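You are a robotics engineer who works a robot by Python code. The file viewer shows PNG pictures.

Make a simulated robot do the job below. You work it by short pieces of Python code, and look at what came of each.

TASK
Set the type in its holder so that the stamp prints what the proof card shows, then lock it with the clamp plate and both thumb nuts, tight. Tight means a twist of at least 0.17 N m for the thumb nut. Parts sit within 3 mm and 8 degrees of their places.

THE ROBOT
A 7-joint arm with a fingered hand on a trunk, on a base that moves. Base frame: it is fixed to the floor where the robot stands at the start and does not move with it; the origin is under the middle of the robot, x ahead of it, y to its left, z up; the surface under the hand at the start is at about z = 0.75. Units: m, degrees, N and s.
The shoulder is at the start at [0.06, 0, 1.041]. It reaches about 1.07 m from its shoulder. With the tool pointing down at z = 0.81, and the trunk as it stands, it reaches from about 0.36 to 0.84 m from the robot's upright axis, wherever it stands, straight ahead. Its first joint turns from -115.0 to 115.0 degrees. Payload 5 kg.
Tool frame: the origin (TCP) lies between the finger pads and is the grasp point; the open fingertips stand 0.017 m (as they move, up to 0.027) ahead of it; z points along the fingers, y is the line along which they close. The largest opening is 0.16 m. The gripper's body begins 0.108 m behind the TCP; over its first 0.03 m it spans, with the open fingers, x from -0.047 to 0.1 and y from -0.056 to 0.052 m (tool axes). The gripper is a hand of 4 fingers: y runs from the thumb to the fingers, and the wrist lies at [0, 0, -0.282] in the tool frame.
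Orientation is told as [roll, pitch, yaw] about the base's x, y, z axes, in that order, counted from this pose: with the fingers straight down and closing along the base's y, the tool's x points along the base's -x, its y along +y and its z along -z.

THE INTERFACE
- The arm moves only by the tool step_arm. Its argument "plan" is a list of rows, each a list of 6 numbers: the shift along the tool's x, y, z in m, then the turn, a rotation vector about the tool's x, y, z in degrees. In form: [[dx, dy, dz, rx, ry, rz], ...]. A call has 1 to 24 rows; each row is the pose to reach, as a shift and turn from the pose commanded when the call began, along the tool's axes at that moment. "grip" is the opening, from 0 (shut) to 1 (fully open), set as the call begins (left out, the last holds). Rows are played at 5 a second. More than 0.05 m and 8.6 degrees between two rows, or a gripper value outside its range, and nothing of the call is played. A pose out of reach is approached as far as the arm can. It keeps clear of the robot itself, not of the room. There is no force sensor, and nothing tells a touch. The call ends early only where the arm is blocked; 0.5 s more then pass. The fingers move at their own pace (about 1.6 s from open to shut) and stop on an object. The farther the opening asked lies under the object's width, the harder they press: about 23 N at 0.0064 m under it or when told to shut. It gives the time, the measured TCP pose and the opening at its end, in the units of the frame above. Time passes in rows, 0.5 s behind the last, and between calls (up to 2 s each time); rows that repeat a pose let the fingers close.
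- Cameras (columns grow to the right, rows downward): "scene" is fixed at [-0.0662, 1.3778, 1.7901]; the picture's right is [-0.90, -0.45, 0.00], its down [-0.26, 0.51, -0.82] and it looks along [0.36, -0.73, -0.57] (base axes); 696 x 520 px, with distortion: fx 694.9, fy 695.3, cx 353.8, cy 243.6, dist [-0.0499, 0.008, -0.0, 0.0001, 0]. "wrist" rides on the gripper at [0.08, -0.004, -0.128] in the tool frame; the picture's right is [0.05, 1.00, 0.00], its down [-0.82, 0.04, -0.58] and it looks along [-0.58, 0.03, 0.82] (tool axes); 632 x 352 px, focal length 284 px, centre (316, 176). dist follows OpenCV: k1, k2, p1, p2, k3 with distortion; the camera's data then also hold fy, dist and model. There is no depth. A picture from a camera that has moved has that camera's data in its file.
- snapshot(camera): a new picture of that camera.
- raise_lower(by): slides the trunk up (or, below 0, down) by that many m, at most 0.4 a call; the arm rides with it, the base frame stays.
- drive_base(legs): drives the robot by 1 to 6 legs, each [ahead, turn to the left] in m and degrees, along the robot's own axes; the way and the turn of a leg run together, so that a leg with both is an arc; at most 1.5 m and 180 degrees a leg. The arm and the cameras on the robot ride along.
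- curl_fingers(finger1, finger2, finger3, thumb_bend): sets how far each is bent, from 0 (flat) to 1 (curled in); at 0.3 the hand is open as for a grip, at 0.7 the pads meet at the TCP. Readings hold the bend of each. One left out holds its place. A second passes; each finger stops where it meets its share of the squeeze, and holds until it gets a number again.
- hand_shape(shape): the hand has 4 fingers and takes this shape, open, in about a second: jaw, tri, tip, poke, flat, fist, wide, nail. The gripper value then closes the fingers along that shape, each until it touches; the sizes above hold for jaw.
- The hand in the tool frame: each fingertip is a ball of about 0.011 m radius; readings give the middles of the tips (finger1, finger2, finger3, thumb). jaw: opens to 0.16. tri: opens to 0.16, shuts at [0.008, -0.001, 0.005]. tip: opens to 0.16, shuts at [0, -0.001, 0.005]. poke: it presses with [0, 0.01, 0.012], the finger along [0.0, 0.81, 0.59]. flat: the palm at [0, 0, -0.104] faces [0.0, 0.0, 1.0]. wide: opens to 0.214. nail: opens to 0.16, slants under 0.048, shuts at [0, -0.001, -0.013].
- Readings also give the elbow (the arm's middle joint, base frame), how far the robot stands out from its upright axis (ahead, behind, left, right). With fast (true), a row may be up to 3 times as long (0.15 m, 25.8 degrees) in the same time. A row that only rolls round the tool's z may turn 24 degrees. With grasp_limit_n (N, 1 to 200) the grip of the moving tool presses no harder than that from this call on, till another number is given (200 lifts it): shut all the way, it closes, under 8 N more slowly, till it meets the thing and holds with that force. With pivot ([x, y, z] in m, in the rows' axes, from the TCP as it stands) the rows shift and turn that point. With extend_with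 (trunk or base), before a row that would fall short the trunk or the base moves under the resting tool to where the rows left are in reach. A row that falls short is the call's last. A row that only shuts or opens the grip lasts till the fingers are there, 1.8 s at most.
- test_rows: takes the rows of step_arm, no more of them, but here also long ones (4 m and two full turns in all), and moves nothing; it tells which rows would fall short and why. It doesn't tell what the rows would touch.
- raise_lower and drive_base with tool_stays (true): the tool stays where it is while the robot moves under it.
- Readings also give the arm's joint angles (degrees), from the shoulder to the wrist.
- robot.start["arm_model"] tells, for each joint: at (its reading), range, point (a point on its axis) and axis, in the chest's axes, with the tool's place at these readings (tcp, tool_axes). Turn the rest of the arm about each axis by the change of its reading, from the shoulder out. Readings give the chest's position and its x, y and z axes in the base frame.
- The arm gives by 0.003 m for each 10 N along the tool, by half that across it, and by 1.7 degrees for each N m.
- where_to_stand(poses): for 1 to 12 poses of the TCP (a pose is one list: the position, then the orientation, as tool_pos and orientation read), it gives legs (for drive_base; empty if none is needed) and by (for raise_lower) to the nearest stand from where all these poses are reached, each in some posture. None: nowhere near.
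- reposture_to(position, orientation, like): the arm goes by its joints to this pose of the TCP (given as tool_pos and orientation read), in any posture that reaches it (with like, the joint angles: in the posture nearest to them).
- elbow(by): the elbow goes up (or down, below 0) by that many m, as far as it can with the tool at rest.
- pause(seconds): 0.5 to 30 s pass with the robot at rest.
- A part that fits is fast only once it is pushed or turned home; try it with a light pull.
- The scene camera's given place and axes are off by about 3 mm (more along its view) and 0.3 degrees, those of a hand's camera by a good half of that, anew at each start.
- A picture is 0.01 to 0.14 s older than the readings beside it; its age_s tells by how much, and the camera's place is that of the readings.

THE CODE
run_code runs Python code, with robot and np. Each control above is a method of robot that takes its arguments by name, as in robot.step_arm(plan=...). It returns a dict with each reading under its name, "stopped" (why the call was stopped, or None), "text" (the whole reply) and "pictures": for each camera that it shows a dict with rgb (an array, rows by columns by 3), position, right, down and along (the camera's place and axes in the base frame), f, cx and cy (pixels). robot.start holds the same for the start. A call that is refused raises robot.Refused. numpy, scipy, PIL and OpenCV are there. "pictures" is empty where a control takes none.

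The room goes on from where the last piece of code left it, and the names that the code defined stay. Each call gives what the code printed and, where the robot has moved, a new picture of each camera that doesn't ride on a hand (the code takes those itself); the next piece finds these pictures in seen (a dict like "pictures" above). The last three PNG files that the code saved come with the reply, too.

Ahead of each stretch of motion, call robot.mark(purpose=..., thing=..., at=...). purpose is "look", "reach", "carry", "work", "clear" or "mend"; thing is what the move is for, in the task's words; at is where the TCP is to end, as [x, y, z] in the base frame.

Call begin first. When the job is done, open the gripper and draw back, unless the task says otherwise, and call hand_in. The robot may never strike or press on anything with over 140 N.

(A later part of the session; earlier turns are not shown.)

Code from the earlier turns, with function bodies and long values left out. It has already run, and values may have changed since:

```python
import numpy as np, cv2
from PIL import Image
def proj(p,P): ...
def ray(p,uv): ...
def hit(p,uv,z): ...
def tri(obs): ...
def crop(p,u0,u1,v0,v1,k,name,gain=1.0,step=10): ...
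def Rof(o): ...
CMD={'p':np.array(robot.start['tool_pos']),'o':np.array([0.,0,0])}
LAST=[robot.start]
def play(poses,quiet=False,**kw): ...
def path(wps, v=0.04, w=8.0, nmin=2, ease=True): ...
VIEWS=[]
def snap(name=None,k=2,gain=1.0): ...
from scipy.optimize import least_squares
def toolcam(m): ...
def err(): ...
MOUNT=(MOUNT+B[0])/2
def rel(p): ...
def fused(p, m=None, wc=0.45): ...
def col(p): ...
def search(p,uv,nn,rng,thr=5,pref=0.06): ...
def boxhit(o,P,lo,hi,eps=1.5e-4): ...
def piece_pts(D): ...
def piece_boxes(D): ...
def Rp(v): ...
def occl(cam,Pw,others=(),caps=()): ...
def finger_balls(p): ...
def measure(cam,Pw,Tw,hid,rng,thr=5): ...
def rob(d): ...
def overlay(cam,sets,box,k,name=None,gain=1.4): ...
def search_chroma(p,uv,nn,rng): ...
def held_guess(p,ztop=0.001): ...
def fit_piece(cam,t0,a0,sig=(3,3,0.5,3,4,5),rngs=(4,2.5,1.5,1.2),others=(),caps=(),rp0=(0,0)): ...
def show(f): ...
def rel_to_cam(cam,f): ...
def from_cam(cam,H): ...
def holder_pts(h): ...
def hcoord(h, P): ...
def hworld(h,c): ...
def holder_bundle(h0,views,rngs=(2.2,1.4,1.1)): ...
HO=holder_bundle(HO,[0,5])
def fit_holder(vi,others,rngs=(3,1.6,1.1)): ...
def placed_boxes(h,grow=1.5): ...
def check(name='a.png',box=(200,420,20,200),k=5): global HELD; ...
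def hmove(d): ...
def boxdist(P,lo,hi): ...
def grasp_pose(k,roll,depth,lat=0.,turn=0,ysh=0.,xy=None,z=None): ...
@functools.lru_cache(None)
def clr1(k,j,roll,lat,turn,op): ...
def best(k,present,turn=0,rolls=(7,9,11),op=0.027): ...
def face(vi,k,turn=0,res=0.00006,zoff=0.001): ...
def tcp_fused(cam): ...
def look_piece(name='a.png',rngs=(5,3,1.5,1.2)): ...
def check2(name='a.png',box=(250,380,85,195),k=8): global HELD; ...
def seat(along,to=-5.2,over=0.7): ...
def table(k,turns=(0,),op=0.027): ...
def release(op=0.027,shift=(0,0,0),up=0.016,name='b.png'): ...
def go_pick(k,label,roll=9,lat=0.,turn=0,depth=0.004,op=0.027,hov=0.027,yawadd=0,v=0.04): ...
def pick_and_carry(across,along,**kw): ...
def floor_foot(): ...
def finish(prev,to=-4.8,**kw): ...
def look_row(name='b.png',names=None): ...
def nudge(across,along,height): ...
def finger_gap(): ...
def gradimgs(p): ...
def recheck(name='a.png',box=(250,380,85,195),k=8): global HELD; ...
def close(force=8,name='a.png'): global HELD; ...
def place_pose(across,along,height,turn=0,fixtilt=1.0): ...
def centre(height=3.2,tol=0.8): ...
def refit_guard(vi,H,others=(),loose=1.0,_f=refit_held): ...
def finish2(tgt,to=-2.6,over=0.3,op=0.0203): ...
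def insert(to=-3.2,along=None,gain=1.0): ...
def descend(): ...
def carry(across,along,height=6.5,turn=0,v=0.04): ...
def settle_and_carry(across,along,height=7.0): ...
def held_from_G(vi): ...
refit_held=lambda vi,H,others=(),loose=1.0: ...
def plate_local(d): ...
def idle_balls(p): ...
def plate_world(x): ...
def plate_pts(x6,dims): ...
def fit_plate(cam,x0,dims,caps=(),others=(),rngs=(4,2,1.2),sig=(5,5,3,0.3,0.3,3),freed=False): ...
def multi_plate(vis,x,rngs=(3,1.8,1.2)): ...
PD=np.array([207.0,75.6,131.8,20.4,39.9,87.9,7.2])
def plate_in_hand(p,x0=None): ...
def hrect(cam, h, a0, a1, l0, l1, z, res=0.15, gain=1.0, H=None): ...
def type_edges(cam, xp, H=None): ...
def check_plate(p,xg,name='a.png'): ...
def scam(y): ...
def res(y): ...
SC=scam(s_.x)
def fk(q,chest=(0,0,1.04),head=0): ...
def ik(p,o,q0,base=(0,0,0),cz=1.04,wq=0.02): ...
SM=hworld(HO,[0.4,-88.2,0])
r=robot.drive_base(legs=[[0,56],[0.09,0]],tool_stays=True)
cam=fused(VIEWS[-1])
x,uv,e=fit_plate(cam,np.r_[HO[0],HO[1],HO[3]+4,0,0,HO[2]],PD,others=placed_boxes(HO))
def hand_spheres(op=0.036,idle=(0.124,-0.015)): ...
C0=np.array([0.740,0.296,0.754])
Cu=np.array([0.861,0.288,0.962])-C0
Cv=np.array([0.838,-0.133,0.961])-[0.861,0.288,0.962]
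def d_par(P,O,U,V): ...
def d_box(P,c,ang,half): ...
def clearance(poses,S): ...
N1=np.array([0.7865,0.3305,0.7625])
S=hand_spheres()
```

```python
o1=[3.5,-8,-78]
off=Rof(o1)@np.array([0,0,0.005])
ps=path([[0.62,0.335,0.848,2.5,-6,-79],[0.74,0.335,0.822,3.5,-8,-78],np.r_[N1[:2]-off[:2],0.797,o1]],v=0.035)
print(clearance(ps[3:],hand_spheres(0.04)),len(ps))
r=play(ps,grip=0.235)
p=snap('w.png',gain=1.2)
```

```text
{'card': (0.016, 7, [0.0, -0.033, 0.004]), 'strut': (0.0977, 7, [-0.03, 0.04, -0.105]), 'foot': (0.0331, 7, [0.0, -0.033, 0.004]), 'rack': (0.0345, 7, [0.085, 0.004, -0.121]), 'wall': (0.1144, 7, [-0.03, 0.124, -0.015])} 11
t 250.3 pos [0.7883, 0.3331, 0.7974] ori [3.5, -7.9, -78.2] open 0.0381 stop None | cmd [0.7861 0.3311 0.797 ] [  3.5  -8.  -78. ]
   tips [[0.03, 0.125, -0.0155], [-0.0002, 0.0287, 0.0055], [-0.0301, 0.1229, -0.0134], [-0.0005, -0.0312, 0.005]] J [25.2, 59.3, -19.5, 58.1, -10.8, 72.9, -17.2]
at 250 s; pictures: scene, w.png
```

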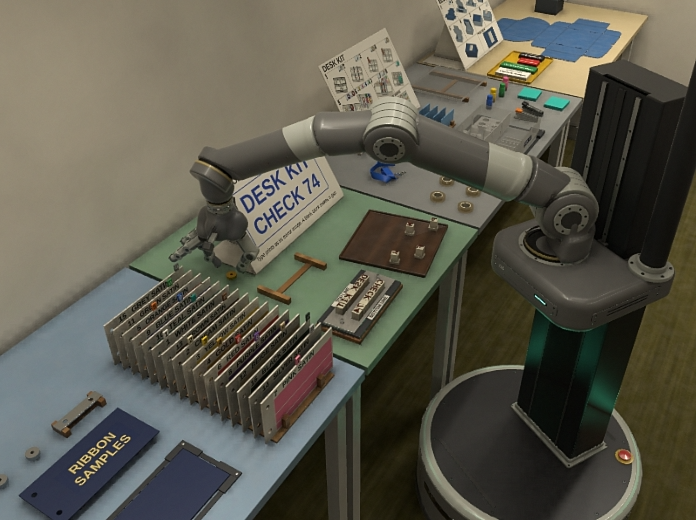

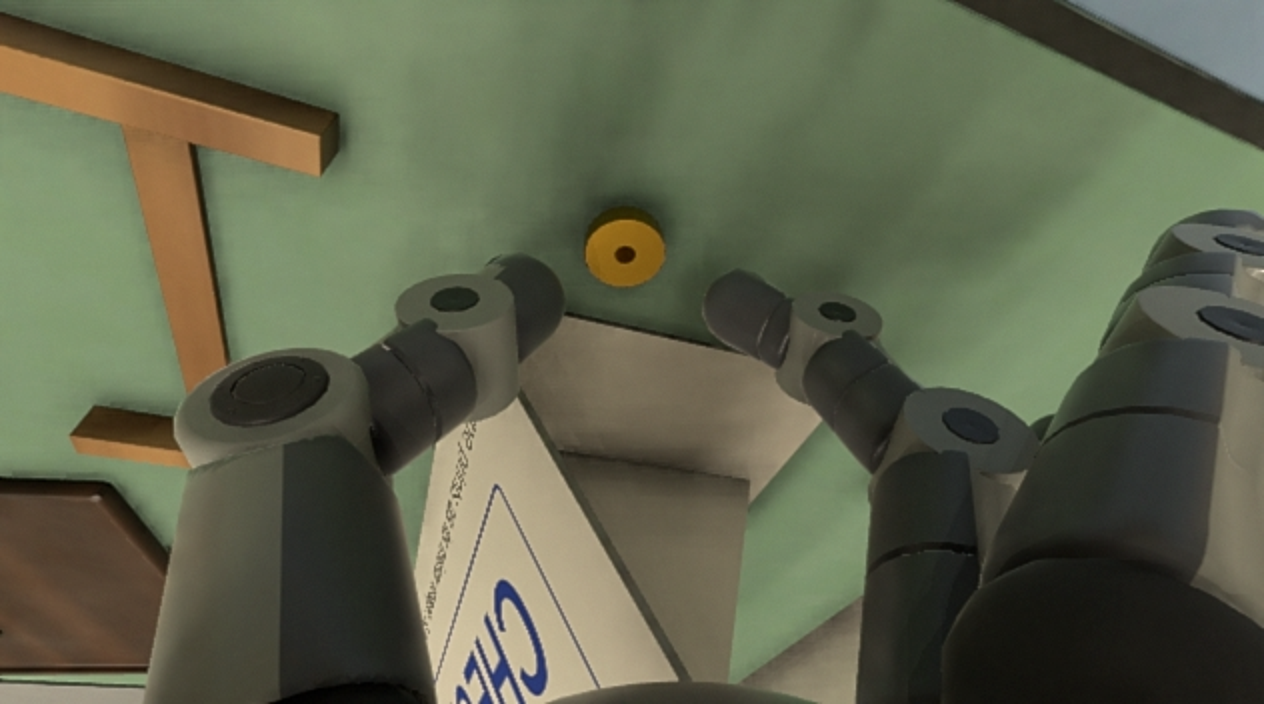

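```python
def nut_pts(c,R,h,rh,cam,tilt=(0,0),n=48):
    Rn=Rp([tilt[0],tilt[1],0]);a=np.arange(n)*2*np.pi/n;E=np.c_[np.cos(a),np.sin(a),0*a]@Rn.T;T=np.c_[-np.sin(a),np.cos(a),0*a]@Rn.T
    c=np.asarray(c)*1e-3;Pt=c+E*R*1e-3;Pb=Pt-Rn[:,2]*h*1e-3;Ph=(c+E*rh*1e-3)[::2]
    dv=cam['position']-Pb;face=(E*dv).sum(1)/np.linalg.norm(dv,axis=1)
    return np.r_[Pt,Pb,Ph],np.r_[T,T,T[::2]],np.r_[np.zeros(n,bool),face<0.15,np.zeros(n//2,bool)]
def nut_multi(vis,x,rngs=(4,2,1.2)):
    cams=[fused(VIEWS[i]) for i in vis];x=np.array(x,float);off=np.zeros((len(vis),3))
    for rng in rngs:
        obs=[]
        for cam,o in zip(cams,off):
            P,T,hid=nut_pts(x[:3]+o,*x[3:6],cam);obs.append(measure(cam,P,T,hid,rng,thr=4))
        def res(y):
            o=y[6:].reshape(-1,3);out=[o.ravel()/0.6]
            for cam,(q,nn,ok),oo in zip(cams,obs,o): out.append(0.5*rob(((proj(cam,nut_pts(y[:3]+oo,*y[3:6],cam)[0])-q)*nn).sum(1)[ok]/(0.4 if rng<2 else 1)))
            return np.concatenate(out)
        y=least_squares(res,np.r_[x,off.ravel()]).x;x=y[:6];off=y[6:].reshape(-1,3)
    return x,off,[proj(cam,nut_pts(x[:3]+o,*x[3:6],cam)[0])[ob[2]] for cam,o,ob in zip(cams,off,obs)]
VN=len(VIEWS)-1;cam=fused(VIEWS[VN])
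Pn,_=tri([(fused(VIEWS[135]),(555,25.7)),(cam,(312.3,127)),(fused(VIEWS[136]),(606.2,38))]);print(Pn,_)
x,off,uvs=nut_multi([135,136,VN],np.r_[Pn*1e3,12.4,9,3.3]);print(x.round(2),off.round(2))
overlay(cam,[(uvs[2],(255,0,0))],(280,345,95,155),14,'a.png',gain=1.6);NUT=x.copy()
print(hit(cam,np.array([(305,161.5),(345,170)]),0.7535))
```

```text
[0.78828066 0.32963788 0.76220344] [array([0.9, 0.1]), array([-0.3, -0.7]), array([-0.5,  0.7])]
[788.19 329.53 762.13  12.46   7.96   3.21] [[-0.24 -0.   -0.26]
 [-0.01  0.28  0.13]
 [ 0.25 -0.28  0.13]]
[[0.79294224 0.29324992 0.7535    ]
 [0.82485775 0.29156556 0.7535    ]]
at 250 s; pictures: a.png
```

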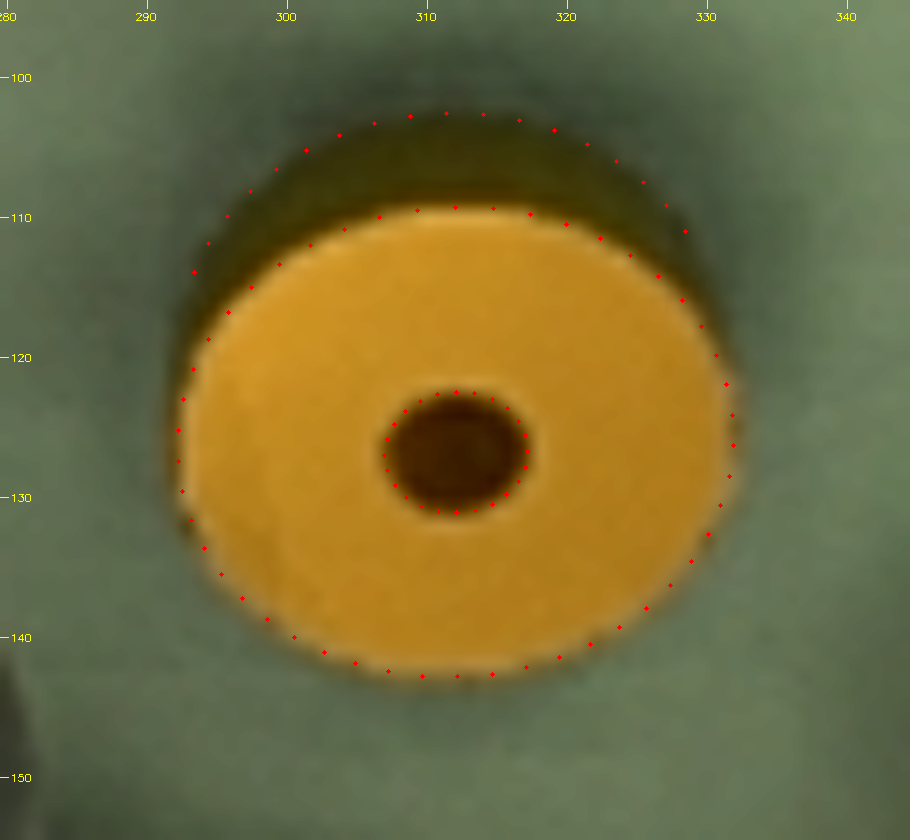

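```python
print(tcp_fused(cam)[0])
def nut_one(p,x0,tilt=(0,0),caps=None,rngs=(4,2,1.2),sigz=3,sigt=0.01):
    cam=fused(p);x=np.r_[x0[:3],tilt].astype(float);x00=x.copy()
    caps=[(a,b) for a,b in finger_balls(p)] if caps is None else caps
    for rng in rngs:
        P,T,hid=nut_pts(x[:3],*NUT[3:6],cam,x[3:]);q,nn,ok=measure(cam,P,T,hid|occl(cam,P,(),caps),rng,thr=4)
        def res(y): return np.r_[0.5*rob(((proj(cam,nut_pts(y[:3],*NUT[3:6],cam,y[3:])[0])-q)*nn).sum(1)[ok]/(0.4 if rng<2 else 1)),(y[2]-x00[2])/sigz,(y[3:]-x00[3:])/sigt]
        x=least_squares(res,x).x
    return x,proj(cam,nut_pts(x[:3],*NUT[3:6],cam,x[3:])[0])[ok]
def balls(p):
    tc,Rt=tcp_fused(fused(p));return (tc+Rt@p['tips'][1])*1e3,(tc+Rt@p['tips'][3])*1e3
o1=[0.5,-9,-78];off=Rof(o1)@np.array([0,-0.0005,0.005])
tgt=np.r_[NUT[:2]*1e-3-off[:2]-[0.0012,0.0013],0.7735,o1]
ps=path([tgt],v=0.008);print(clearance(ps,hand_spheres(0.038)))
r=play(ps)
p=snap('w.png',gain=1.4)
x,uv=nut_one(p,NUT,sigz=0.7);f,t=balls(p);print('nut',x.round(1),'finger',f.round(1),'thumb',t.round(1),'mid-nut',((f+t)/2-x[:3]).round(1))
overlay(fused(p),[(uv,(255,0,0))],(240,400,110,200),6,'a.png',gain=1.8);
```

```text
[0.78796949 0.3335341  0.79733388]
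{'card': (0.0127, 4, [0.0, -0.035, -0.003]), 'strut': (0.0966, 4, [-0.027, 0.012, -0.126]), 'foot': (0.0172, 4, [0.0, -0.032, 0.004]), 'rack': (0.0185, 4, [0.085, 0.004, -0.121]), 'wall': (0.1119, 4, [-0.03, 0.124, -0.015])}
t 251.6 pos [0.7887, 0.3305, 0.7736] ori [0.5, -9.0, -77.7] open 0.0381 stop None | cmd [0.7873 0.3291 0.7735] [  0.5  -9.  -78. ]
   tips [[0.03, 0.125, -0.0155], [-0.0002, 0.0287, 0.0055], [-0.0301, 0.1229, -0.0134], [-0.0005, -0.0312, 0.005]] J [26.0, 63.8, -19.6, 52.9, -12.4, 77.5, -18.6]
nut [788.2 330.2 762.1  -0.    0. ] finger [816.3 335.7 768.6] thumb [757.9 322.6 768.6] mid-nut [-1.  -1.1  6.5]
at 252 s; pictures: scene, w.png, a.png
```

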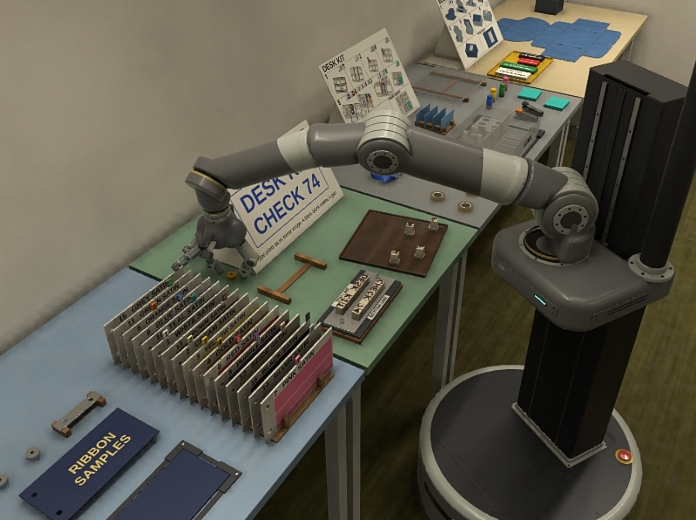

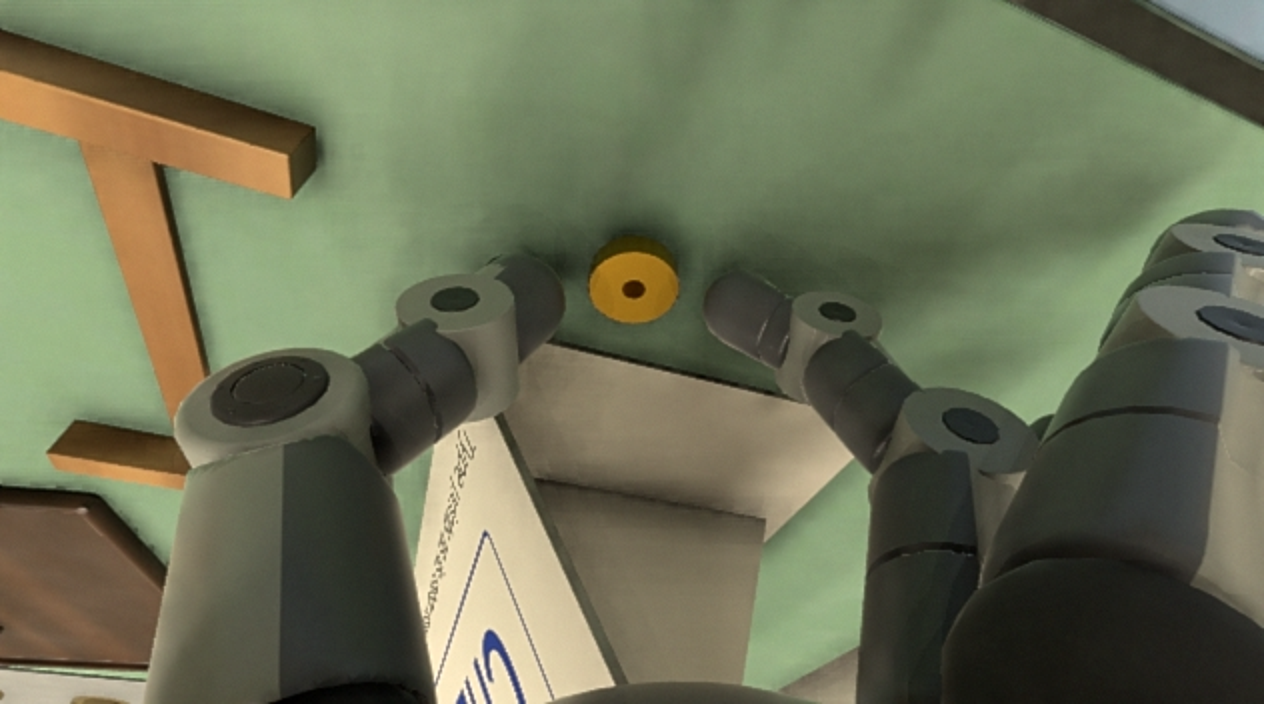

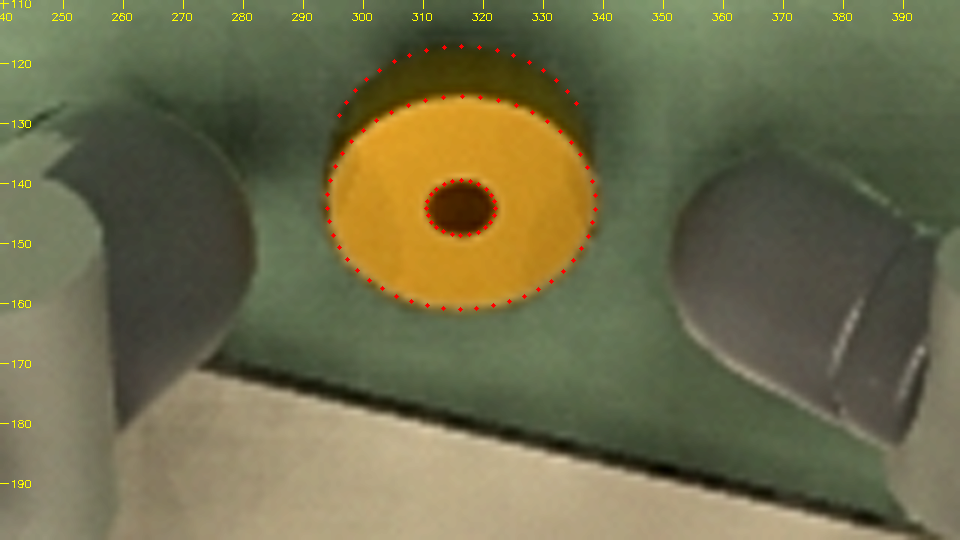

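```python
def shift_img(pa,pb,box):
    a=cv2.cvtColor(pa['rgb'],cv2.COLOR_RGB2GRAY).astype(np.float32)[box[2]:box[3],box[0]:box[1]];b=cv2.cvtColor(pb['rgb'],cv2.COLOR_RGB2GRAY).astype(np.float32)[box[2]:box[3],box[0]:box[1]]
    W=np.eye(2,3,dtype=np.float32)
    try: cc,W=cv2.findTransformECC(a,b,W,cv2.MOTION_TRANSLATION,(3,100,1e-5),None,3)
    except Exception: return None
    return W[:,2].round(2)
pa=VIEWS[-1]
r=play(path([np.r_[CMD['p']+[-0.0002,0.0007,-0.003],CMD['o']]],v=0.003))
p=snap('w.png',gain=1.4)
x,uv=nut_one(p,NUT,sigz=0.7);f,t=balls(p);print('nut',x.round(1),'finger',f.round(1),'thumb',t.round(1),'mid-nut',((f+t)/2-x[:3]).round(1))
print('thumb shift px',shift_img(pa,p,(212,242,140,160)),'finger',shift_img(pa,p,(405,432,147,165)))
overlay(fused(p),[(uv,(255,0,0))],(240,400,110,200),6,'a.png',gain=1.8);
```

```text
t 252.2 pos [0.7876, 0.3313, 0.7709] ori [0.5, -8.9, -77.8] open 0.0381 stop None | cmd [0.7871 0.3298 0.7705] [  0.5  -9.  -78. ]
   tips [[0.03, 0.125, -0.0155], [-0.0002, 0.0287, 0.0055], [-0.0301, 0.1229, -0.0134], [-0.0005, -0.0312, 0.005]] J [25.9, 64.0, -19.6, 52.8, -12.3, 77.3, -18.3]
nut [788.2 329.7 762.    0.   -0. ] finger [815.9 336.2 765.6] thumb [757.4 323.3 765.6] mid-nut [-1.5  0.   3.6]
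thumb shift px [-0.02  0.02] finger [-0.01 -0.02]
at 252 s; pictures: scene, w.png, a.png
```

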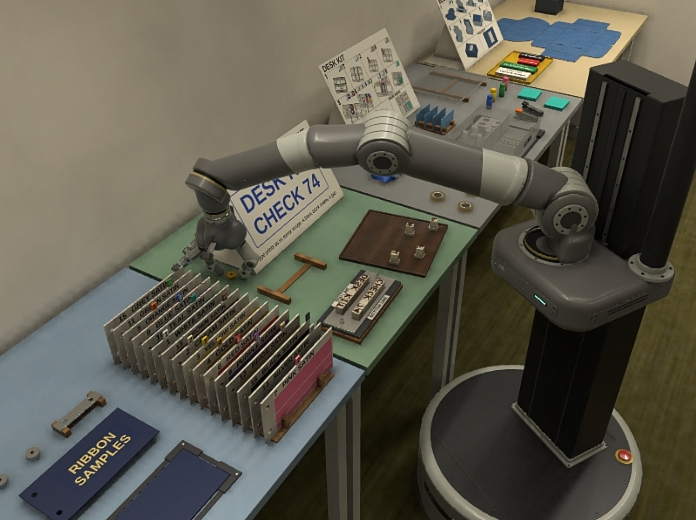

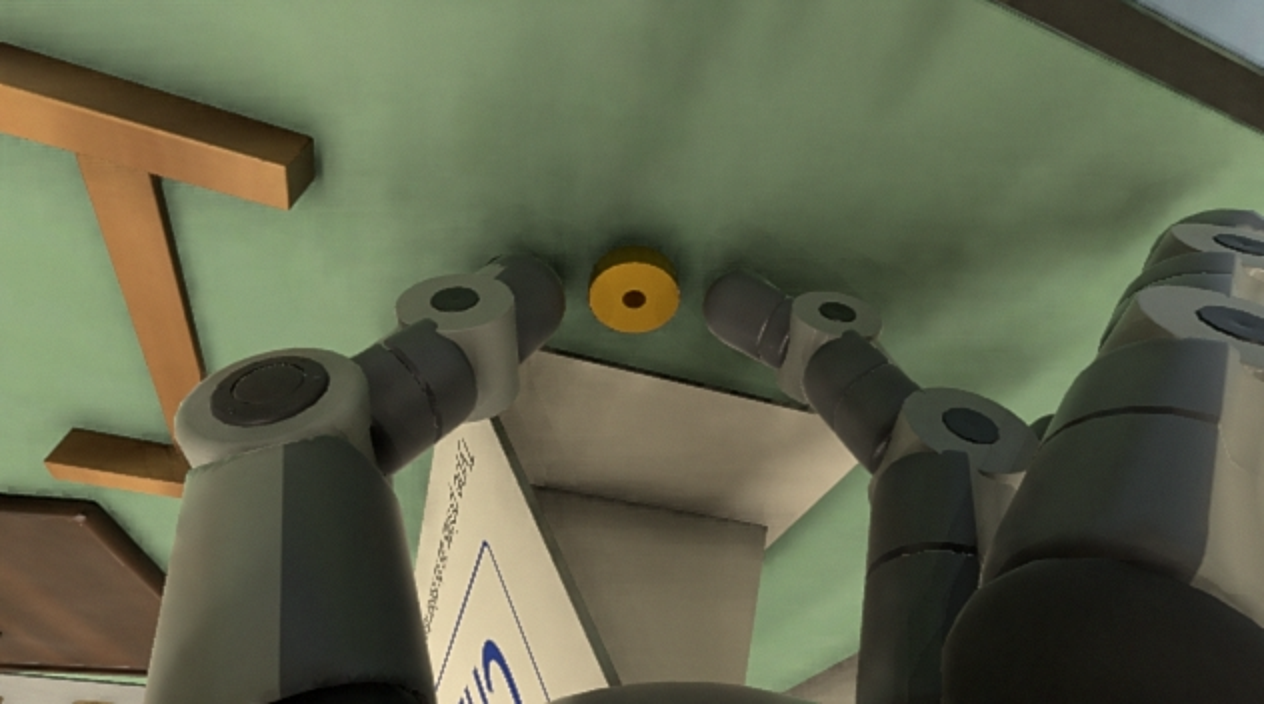

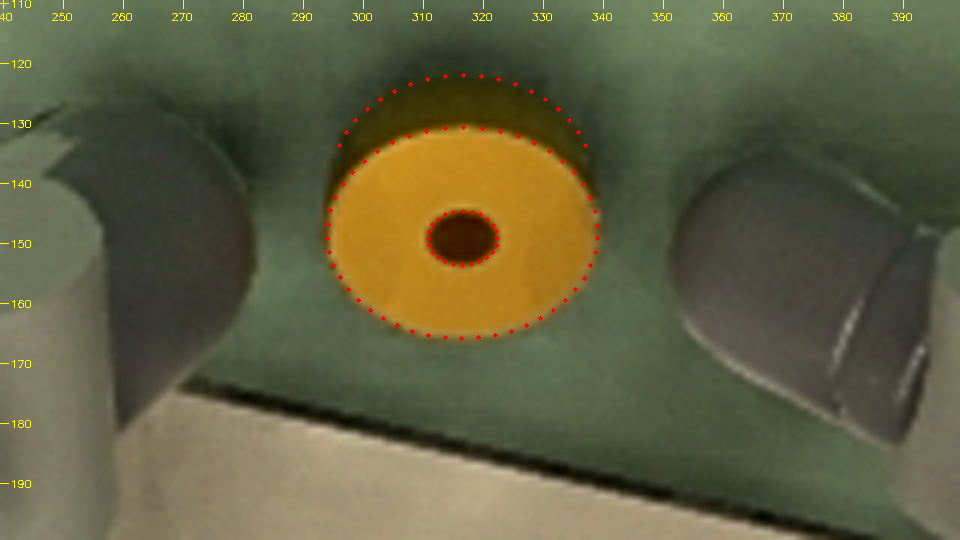

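```python
pa=VIEWS[-1]
r=play(path([np.r_[CMD['p']+[0.0001,-0.0002,-0.0016],CMD['o']]],v=0.003),quiet=True)
p=snap()
x,uv=nut_one(p,NUT,sigz=0.7);f,t=balls(p);print('nut',x.round(1),'finger',f.round(1),'thumb',t.round(1),'mid-nut',((f+t)/2-x[:3]).round(1))
print('thumb shift px',shift_img(pa,p,(212,242,140,160)),'finger',shift_img(pa,p,(405,432,147,165)),'nut',shift_img(pa,p,(290,345,118,170)))
r=play([np.r_[CMD['p'],CMD['o']]],grip=0.0,grasp_limit_n=9)
p=snap('w.png',gain=1.4)
x,uv=nut_one(p,NUT,sigz=1,sigt=3);f,t=balls(p);print('nut',x.round(1),'finger',f.round(1),'thumb',t.round(1),'mid-nut',((f+t)/2-x[:3]).round(1))
overlay(fused(p),[(uv,(255,0,0))],(240,400,110,200),6,'a.png',gain=1.8);
```

```text
nut [788.1 329.9 762.4  -0.   -0. ] finger [815.1 336.5 765.1] thumb [756.6 323.5 765.1] mid-nut [-2.2  0.1  2.7]
thumb shift px [ 0.16 -0.  ] finger [-0.01  0.02] nut [1.26 1.31]
t 254.4 pos [0.7876, 0.3313, 0.7689] ori [0.4, -8.9, -77.8] open 0.0223 stop None | cmd [0.7872 0.3296 0.7689] [  0.5  -9.  -78. ]
   tips [[0.0299, 0.1142, -0.0066], [0.0005, 0.0188, 0.0047], [-0.0304, 0.113, -0.0054], [-0.0002, -0.0214, 0.003]] J [25.9, 64.1, -19.5, 52.9, -12.3, 77.1, -18.3]
nut [787.4 329.8 762.2   0.1   0. ] finger [805.6 335.1 764.7] thumb [766.4 326.2 766.1] mid-nut [-1.4  0.9  3.2]
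at 254 s; pictures: scene, w.png, a.png
```

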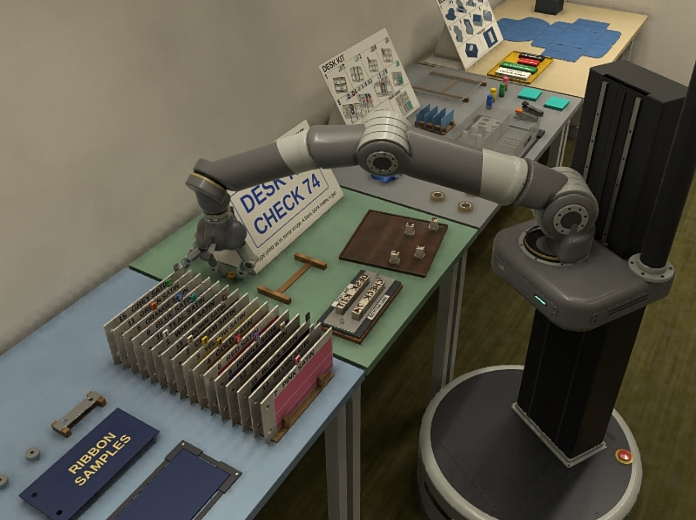

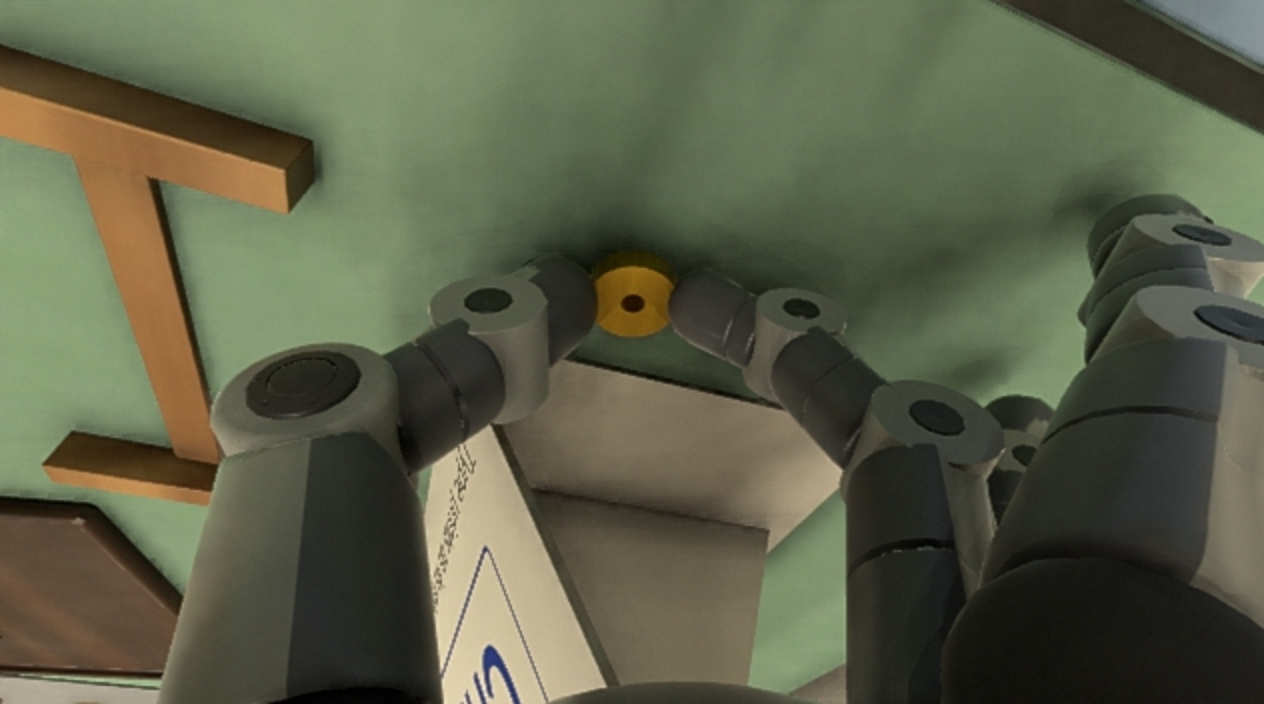

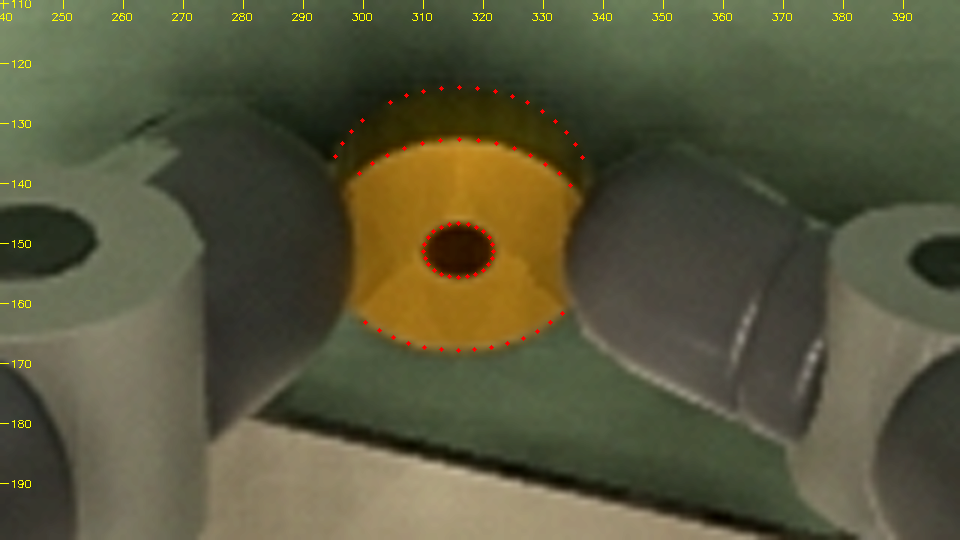

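```python
def nut_in_hand(p,x0t=(0,-0.0005,0.008),tilt=(0,0),name='a.png',sigt=4):
    cam=fused(p);tc,Rt=tcp_fused(cam)
    x,uv=nut_one(p,(tc+Rt@np.array(x0t))*1e3,tilt=tilt,sigz=2,sigt=sigt,rngs=(5,2.5,1.2))
    loc=Rt.T@(x[:3]*1e-3-tc)
    print('nut',x.round(1),'holder',hcoord(HO,x[:3]*1e-3).round(1),'in tool',(loc*1e3).round(1),len(uv))
    if name: overlay(cam,[(uv,(255,0,0))],(240,400,100,200),6,name,gain=1.5)
    return x,loc
x,loc=nut_in_hand(VIEWS[-1],name=None)
robot.mark(purpose='carry',thing='thumb nut',at=[float(SM[0]),float(SM[1]),0.80])
r=play(path([np.r_[CMD['p']+[-0.002,0.002,0.03],CMD['o']]],v=0.008))
p=snap('w.png',gain=1.4)
x,loc=nut_in_hand(p,loc)
```

```text
nut [787.4 329.7 762.1  -0.    0.1] holder [326.7  45.8  -9.4] in tool [-0.5 -0.2  7.3] 70
t 256.1 pos [0.7867, 0.3333, 0.7972] ori [0.5, -8.9, -77.8] open 0.0 stop None | cmd [0.7852 0.3316 0.7989] [  0.5  -9.  -78. ]
   tips [[0.0298, 0.1243, -0.0138], [0.0001, 0.007, 0.0075], [-0.0299, 0.1237, -0.0151], [0.0007, -0.0124, 0.004]] J [25.6, 62.0, -20.0, 52.9, -13.3, 79.8, -19.3]
nut [785.5 330.5 790.5   0.7  -0. ] holder [324.8  46.6  19. ] in tool [-1.9 -1.4  7.4] 5
at 256 s; pictures: scene, w.png, a.png
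```

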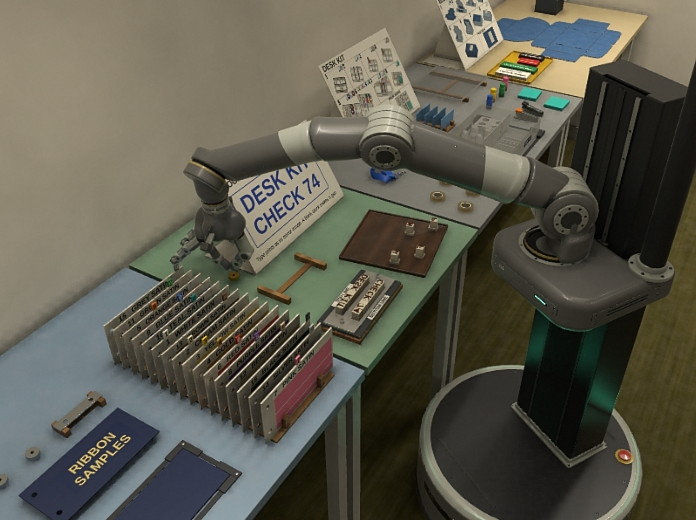

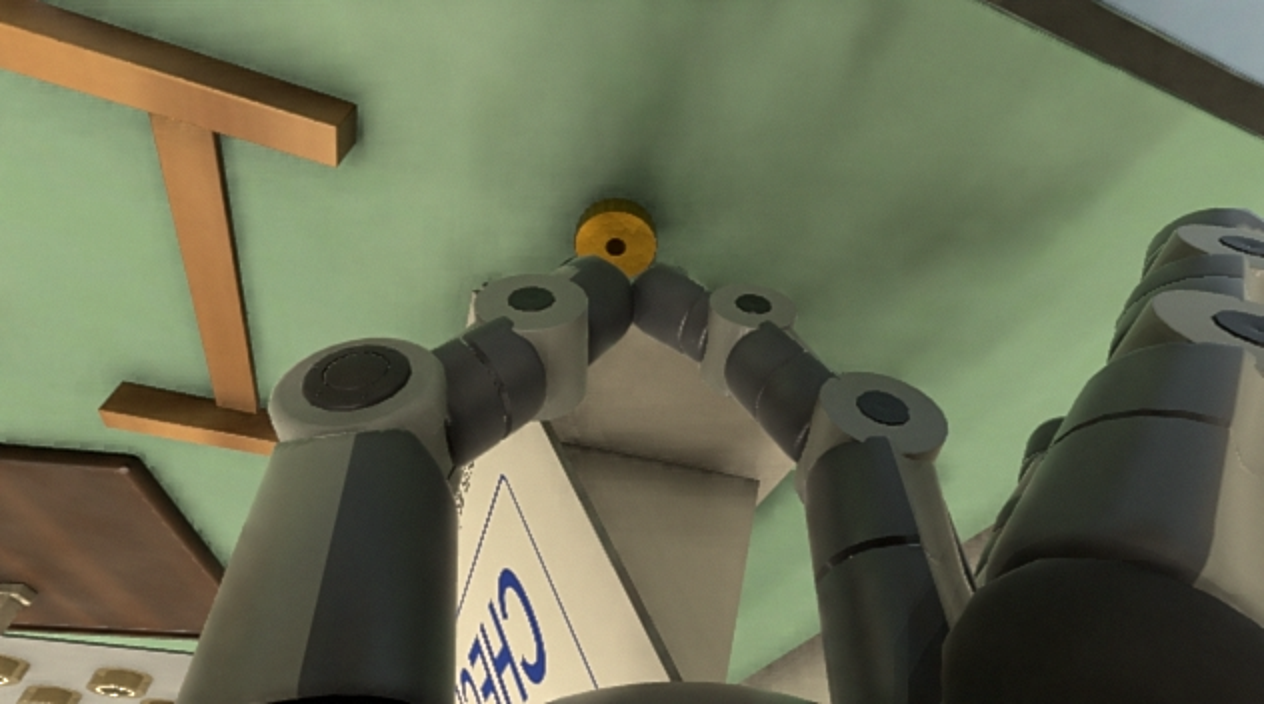

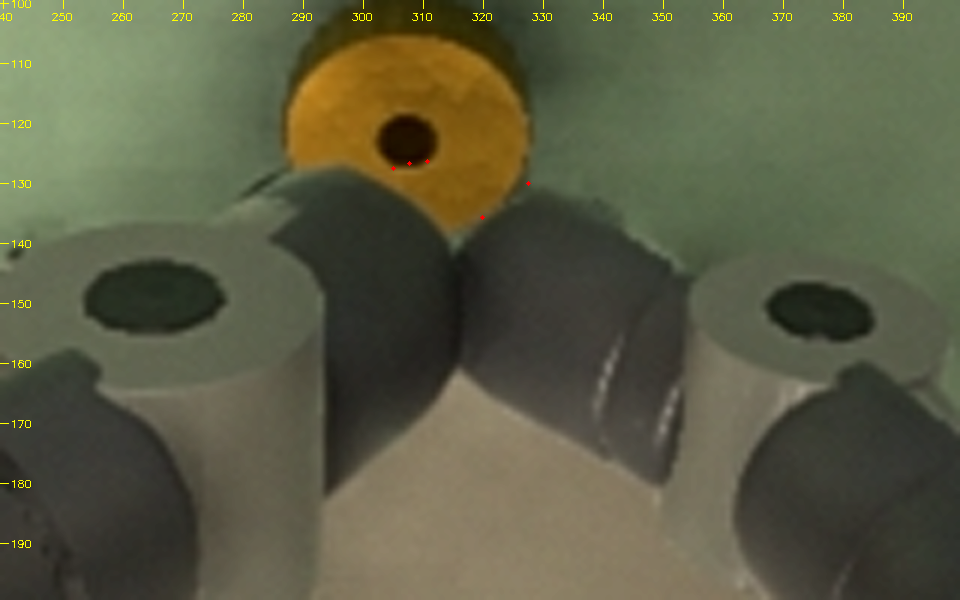

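```python
cur=np.r_[CMD['p'],CMD['o']]
for op in (0.0,0.04,0.08,0.12,0.16): print(op,clearance([cur],hand_spheres(op))['card'])
cam=fused(VIEWS[-1]);print(hit(cam,(307.6,122.8),0.7598),hit(cam,(307.6,122.8),0.762))
robot.mark(purpose='mend',thing='thumb nut',at=[0.785,0.332,0.752])
r=robot.hand_shape(shape='nail');LAST[0]=r
r=play(path([np.r_[CMD['p']+[-0.001,0.001,-0.012],CMD['o']]],v=0.003),grip=0.225)
p=snap('w.png',gain=1.4)
crop(p,200,440,100,220,5,'a.png',gain=1.8);
```

```text
0.0 (0.0198, 0, [-0.03, 0.04, -0.105])
0.04 (0.0173, 0, [0.0, -0.033, 0.004])
0.08 (0.0198, 0, [-0.03, 0.04, -0.105])
0.12 (0.0198, 0, [-0.03, 0.04, -0.105])
0.16 (0.0198, 0, [-0.03, 0.04, -0.105])
[0.78189137 0.3288325  0.7598    ] [0.78156634 0.33027407 0.762     ]
t 258.7 pos [0.7856, 0.3347, 0.7866] ori [0.5, -8.9, -77.8] open 0.0703 stop None | cmd [0.7842 0.3326 0.7869] [  0.5  -9.  -78. ]
   tips [[0.0298, 0.1229, -0.0153], [-0.0001, 0.0352, -0.008], [-0.0304, 0.1242, -0.0154], [0.0004, -0.0556, 0.0041]] J [25.5, 62.7, -19.8, 53.1, -12.9, 78.7, -18.7]
at 259 s; pictures: scene, w.png, a.png
```

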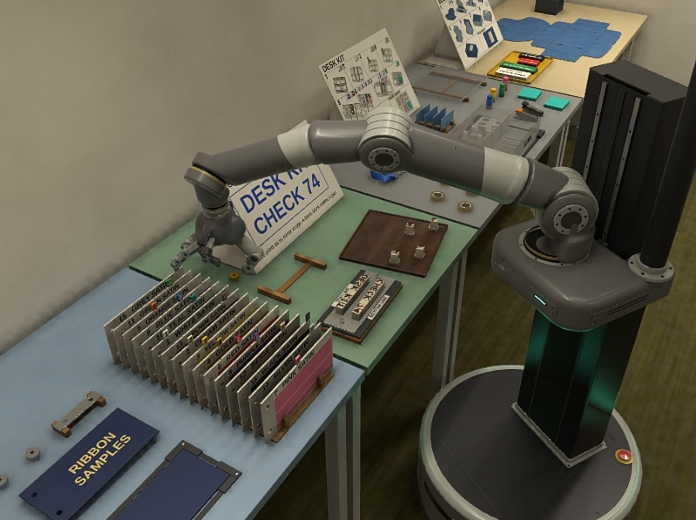

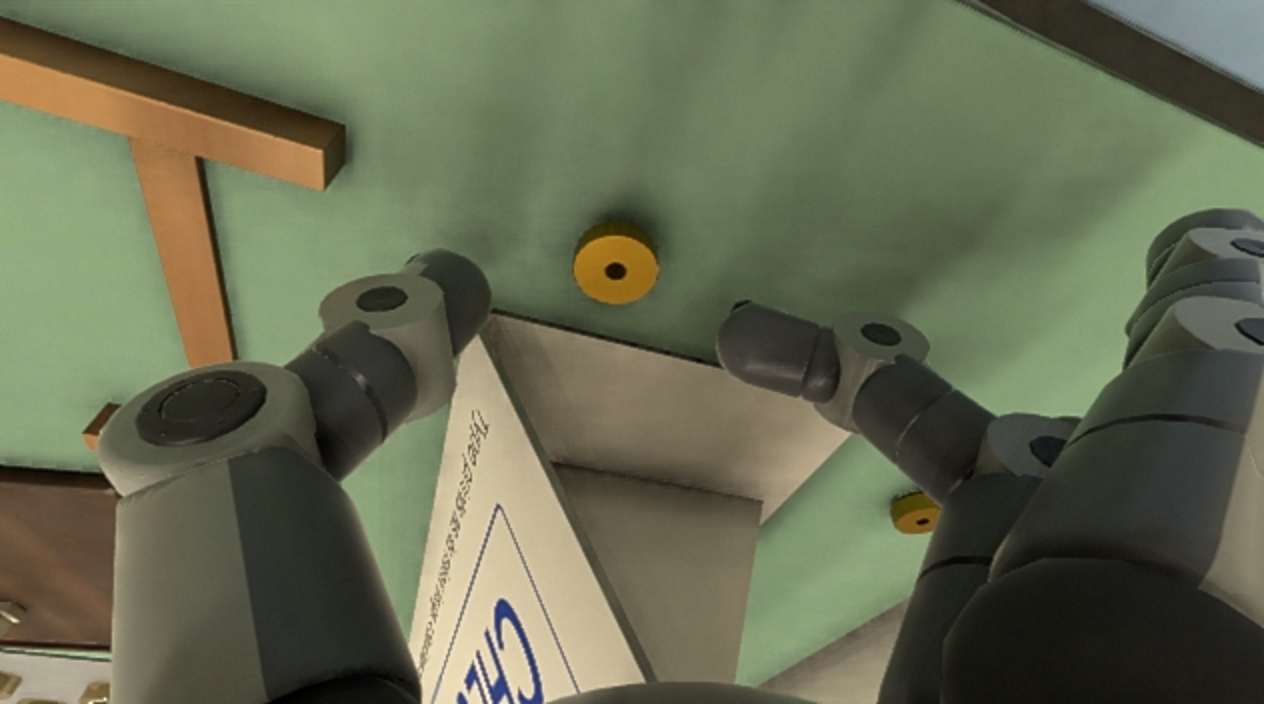

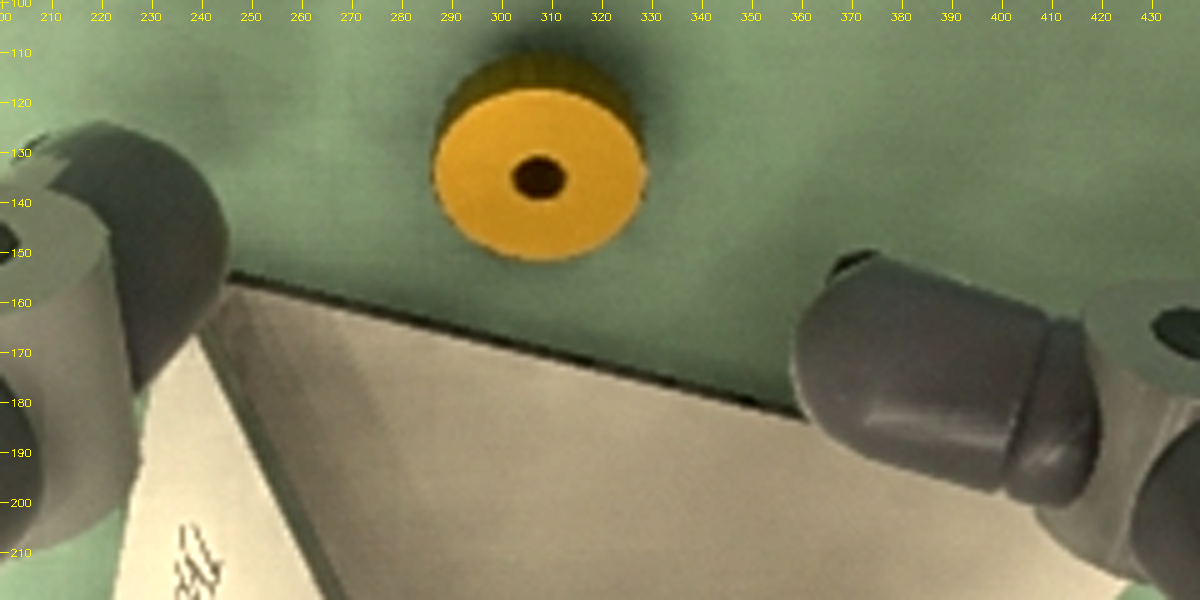

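```python
VN2=len(VIEWS)-1
print('nut2',hit(fused(VIEWS[VN2]),(461.5,261),0.7598),tri([(fused(VIEWS[VN2]),(461.5,261)),(SC,(199.4,233.4))]))
r=robot.snapshot(camera='wrist');print(r['text'])
def snap(name=None,k=2,gain=1.0):
    r=robot.snapshot(camera='wrist');p=dict(r['pictures']['wrist'])
    src=r if 'fingertips' in r else LAST[0]
    p['tool_pos']=np.array(src['tool_pos']);p['ori']=np.array(src['orientation']);p['tips']=np.array(src['fingertips']);p['cmd']=np.r_[CMD['p'],CMD['o']];p['opening']=src['opening']
    VIEWS.append(p)
    if name: Image.fromarray(np.clip(p['rgb']*gain,0,255).astype(np.uint8)).resize((632*k,352*k),Image.BICUBIC).save(name)
    return p
p=snap('w.png',gain=1.4);crop(p,200,440,100,220,5,'a.png',gain=1.8);
```

```text
nut2 [0.96567473 0.22080689 0.7598    ] (array([0.95431366, 0.23207861, 0.76752491]), [array([-0.2,  0.1]), array([-0.,  0.])])
taken
at 260 s; pictures: w.png, a.png
```

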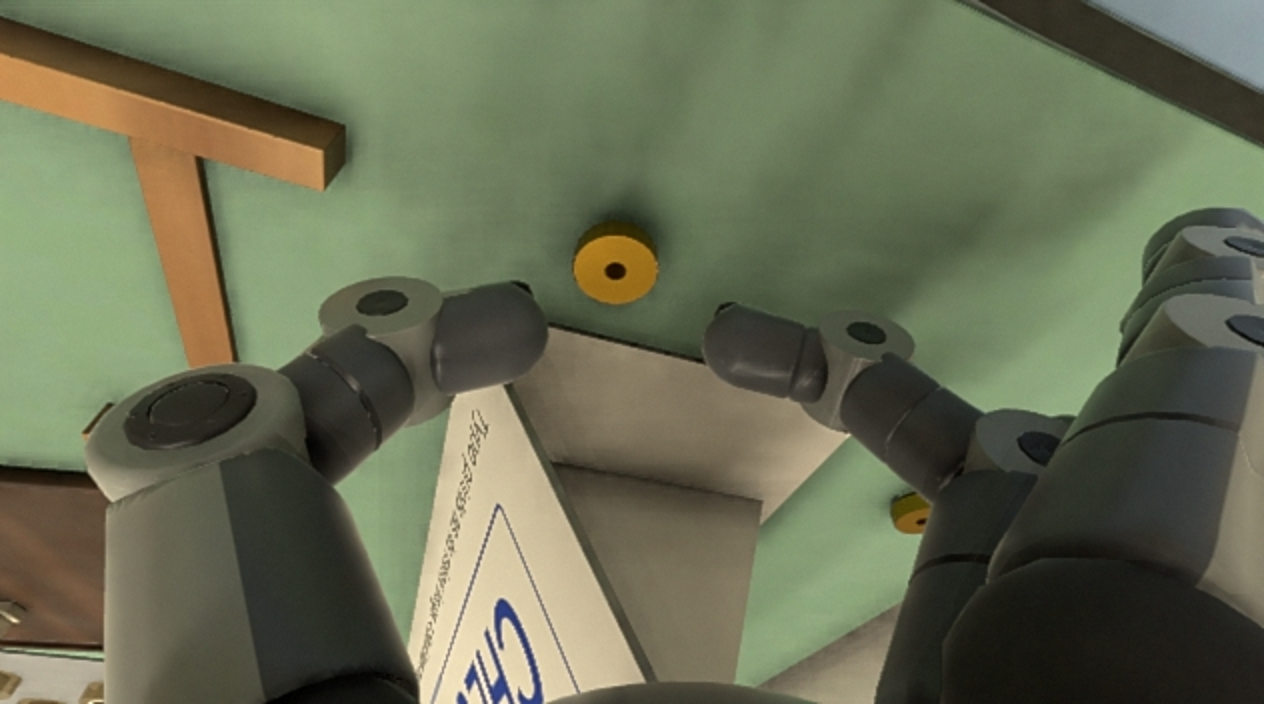

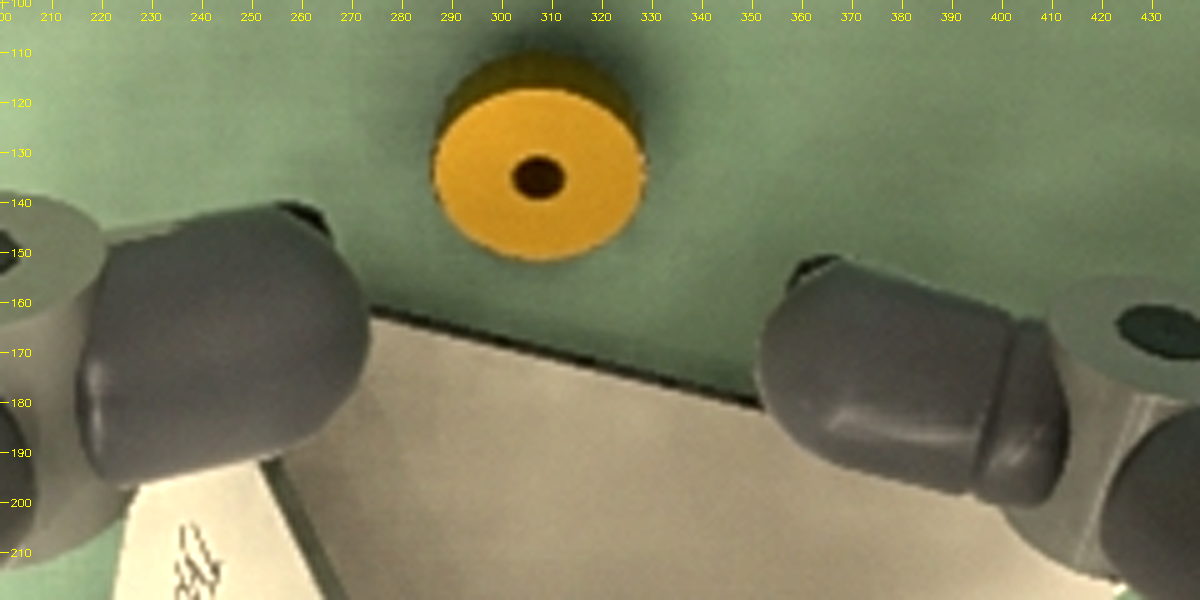

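```python
Ca=toolcam(MOUNT)
def tx(uv,x):
    d=ray(Ca,np.array(uv,float));return (Ca['position']+d*(x-Ca['position'][0])/d[0])*1e3
for n,uv,x in [('f ball',(372.5,173),0),('t ball',(249,166.5),0),('f DIP',(432.5,166.5),0.011),('f PIP',(520,223),0.013),('t DIP',(191,151),0.013),('t MCP',(95,204),0.018),('f nail corner',(360,153),0.005),('t nail corner',(263.5,142),0.006)]:
    print(n,tx(uv,x).round(1))
print('tip shape:',[tx(uv,x).round(1) for uv,x in [((398.5,154),0.011),((469,209),0.013),((244,150),0.013),((151,193),0.018)]])
NUT[2]=759.7;NUT[3:6]=[12.6,8.0,3.25]
p=VIEWS[-1];x,uv=nut_one(p,np.r_[hit(fused(p),(307.5,135),0.7597)*1e3],caps=[],sigz=0.3);print(x);N1=x[:3]*1e-3
def hand_nail(op=0.036,idle=(0.124,-0.015)):
    S=hand_spheres(op,idle);S=S[24:].tolist();h=op/2
    def chain(pts,rs,n=4):
        for a,b,ra,rb in zip(pts[:-1],pts[1:],rs[:-1],rs[1:]):
            for f in np.linspace(0,1,n): S.append(np.r_[np.array(a)*(1-f)+np.array(b)*f,ra*(1-f)+rb*f])
    chain([(0,h+0.010,-0.010),(0,h+0.036,-0.018),(0,0.060+0.7*h,-0.058),(0,0.04,-0.105)],[0.011,0.014,0.017,0.018])
    chain([(0,-h-0.014,-0.008),(0,-h-0.037,-0.016),(0,-0.064-0.75*h,-0.055),(0,-0.035,-0.11)],[0.0135,0.016,0.023,0.024])
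    return np.array(S)
S=hand_nail(0.038)
for pit in (0,-3,-6,-9):
    for yaw in (-66,-72,-78,-84,-90):
        cl=clearance([np.r_[N1[:2],z,0,pit,yaw] for z in (0.755,0.77,0.785)],S);print(pit,yaw,cl['card'],cl['rack'][0],cl['foot'][0])
```

```text
f ball [  0.   28.4 -12.3]
t ball [  0.  -32.9 -11.2]
f DIP [ 11.   52.4 -21.2]
f PIP [ 13.   69.9 -58. ]
t DIP [ 13.  -55.4 -20.1]
t MCP [ 18.  -69.1 -61.7]
f nail corner [ 5.  22.8 -1.9]
t nail corner [  6.  -27.6   3.4]
tip shape: [array([ 11. ,  39.2, -11.4]), array([ 13. ,  54.8, -51.7]), array([ 13. , -32.9, -17.3]), array([ 18. , -55. , -55.5])]
[781.85505414 328.92174792 759.81860374  -0.00009157  -0.00001694]
0 -66 (-0.0011, 0, [-0.027, 0.012, -0.126]) 0.0402 0.0045
0 -72 (-0.0021, 0, [-0.027, 0.012, -0.126]) 0.0368 0.0082
0 -78 (-0.0024, 0, [-0.027, 0.032, -0.126]) 0.0344 0.0124
0 -84 (-0.0065, 0, [-0.027, 0.032, -0.126]) 0.0328 0.0167
0 -90 (-0.0102, 0, [-0.027, 0.032, -0.126]) 0.0321 0.0089
-3 -66 (0.0019, 0, [0.0, -0.048, -0.013]) 0.0342 0.005
-3 -72 (0.0045, 0, [-0.027, 0.012, -0.126]) 0.0305 0.0087
-3 -78 (0.0037, 0, [-0.027, 0.032, -0.126]) 0.0278 0.013
-3 -84 (-0.0, 0, [-0.027, 0.032, -0.126]) 0.026 0.0172
-3 -90 (-0.0035, 0, [-0.027, 0.032, -0.126]) 0.0253 0.0105
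-6 -66 (0.0026, 0, [0.0, -0.048, -0.013]) 0.0288 0.0054
-6 -72 (0.0074, 0, [0.0, -0.048, -0.013]) 0.0248 0.0093
-6 -78 (0.0102, 0, [-0.027, 0.032, -0.126]) 0.0219 0.0135
-6 -84 (0.0066, 0, [-0.027, 0.032, -0.126]) 0.0199 0.0177
-6 -90 (0.0024, 2, [-0.03, 0.04, -0.105]) 0.0191 0.0122
-9 -66 (0.0032, 0, [0.0, -0.048, -0.013]) 0.0233 0.0058
-9 -72 (0.008, 0, [0.0, -0.048, -0.013]) 0.0192 0.0098
-9 -78 (0.0125, 0, [0.0, -0.041, -0.011]) 0.0162 0.0141
-9 -84 (0.0124, 2, [-0.03, 0.04, -0.105]) 0.0142 0.0181
-9 -90 (0.0081, 2, [-0.03, 0.04, -0.105]) 0.0134 0.0139
at 260 s; pictures: none, as the robot has not moved
```

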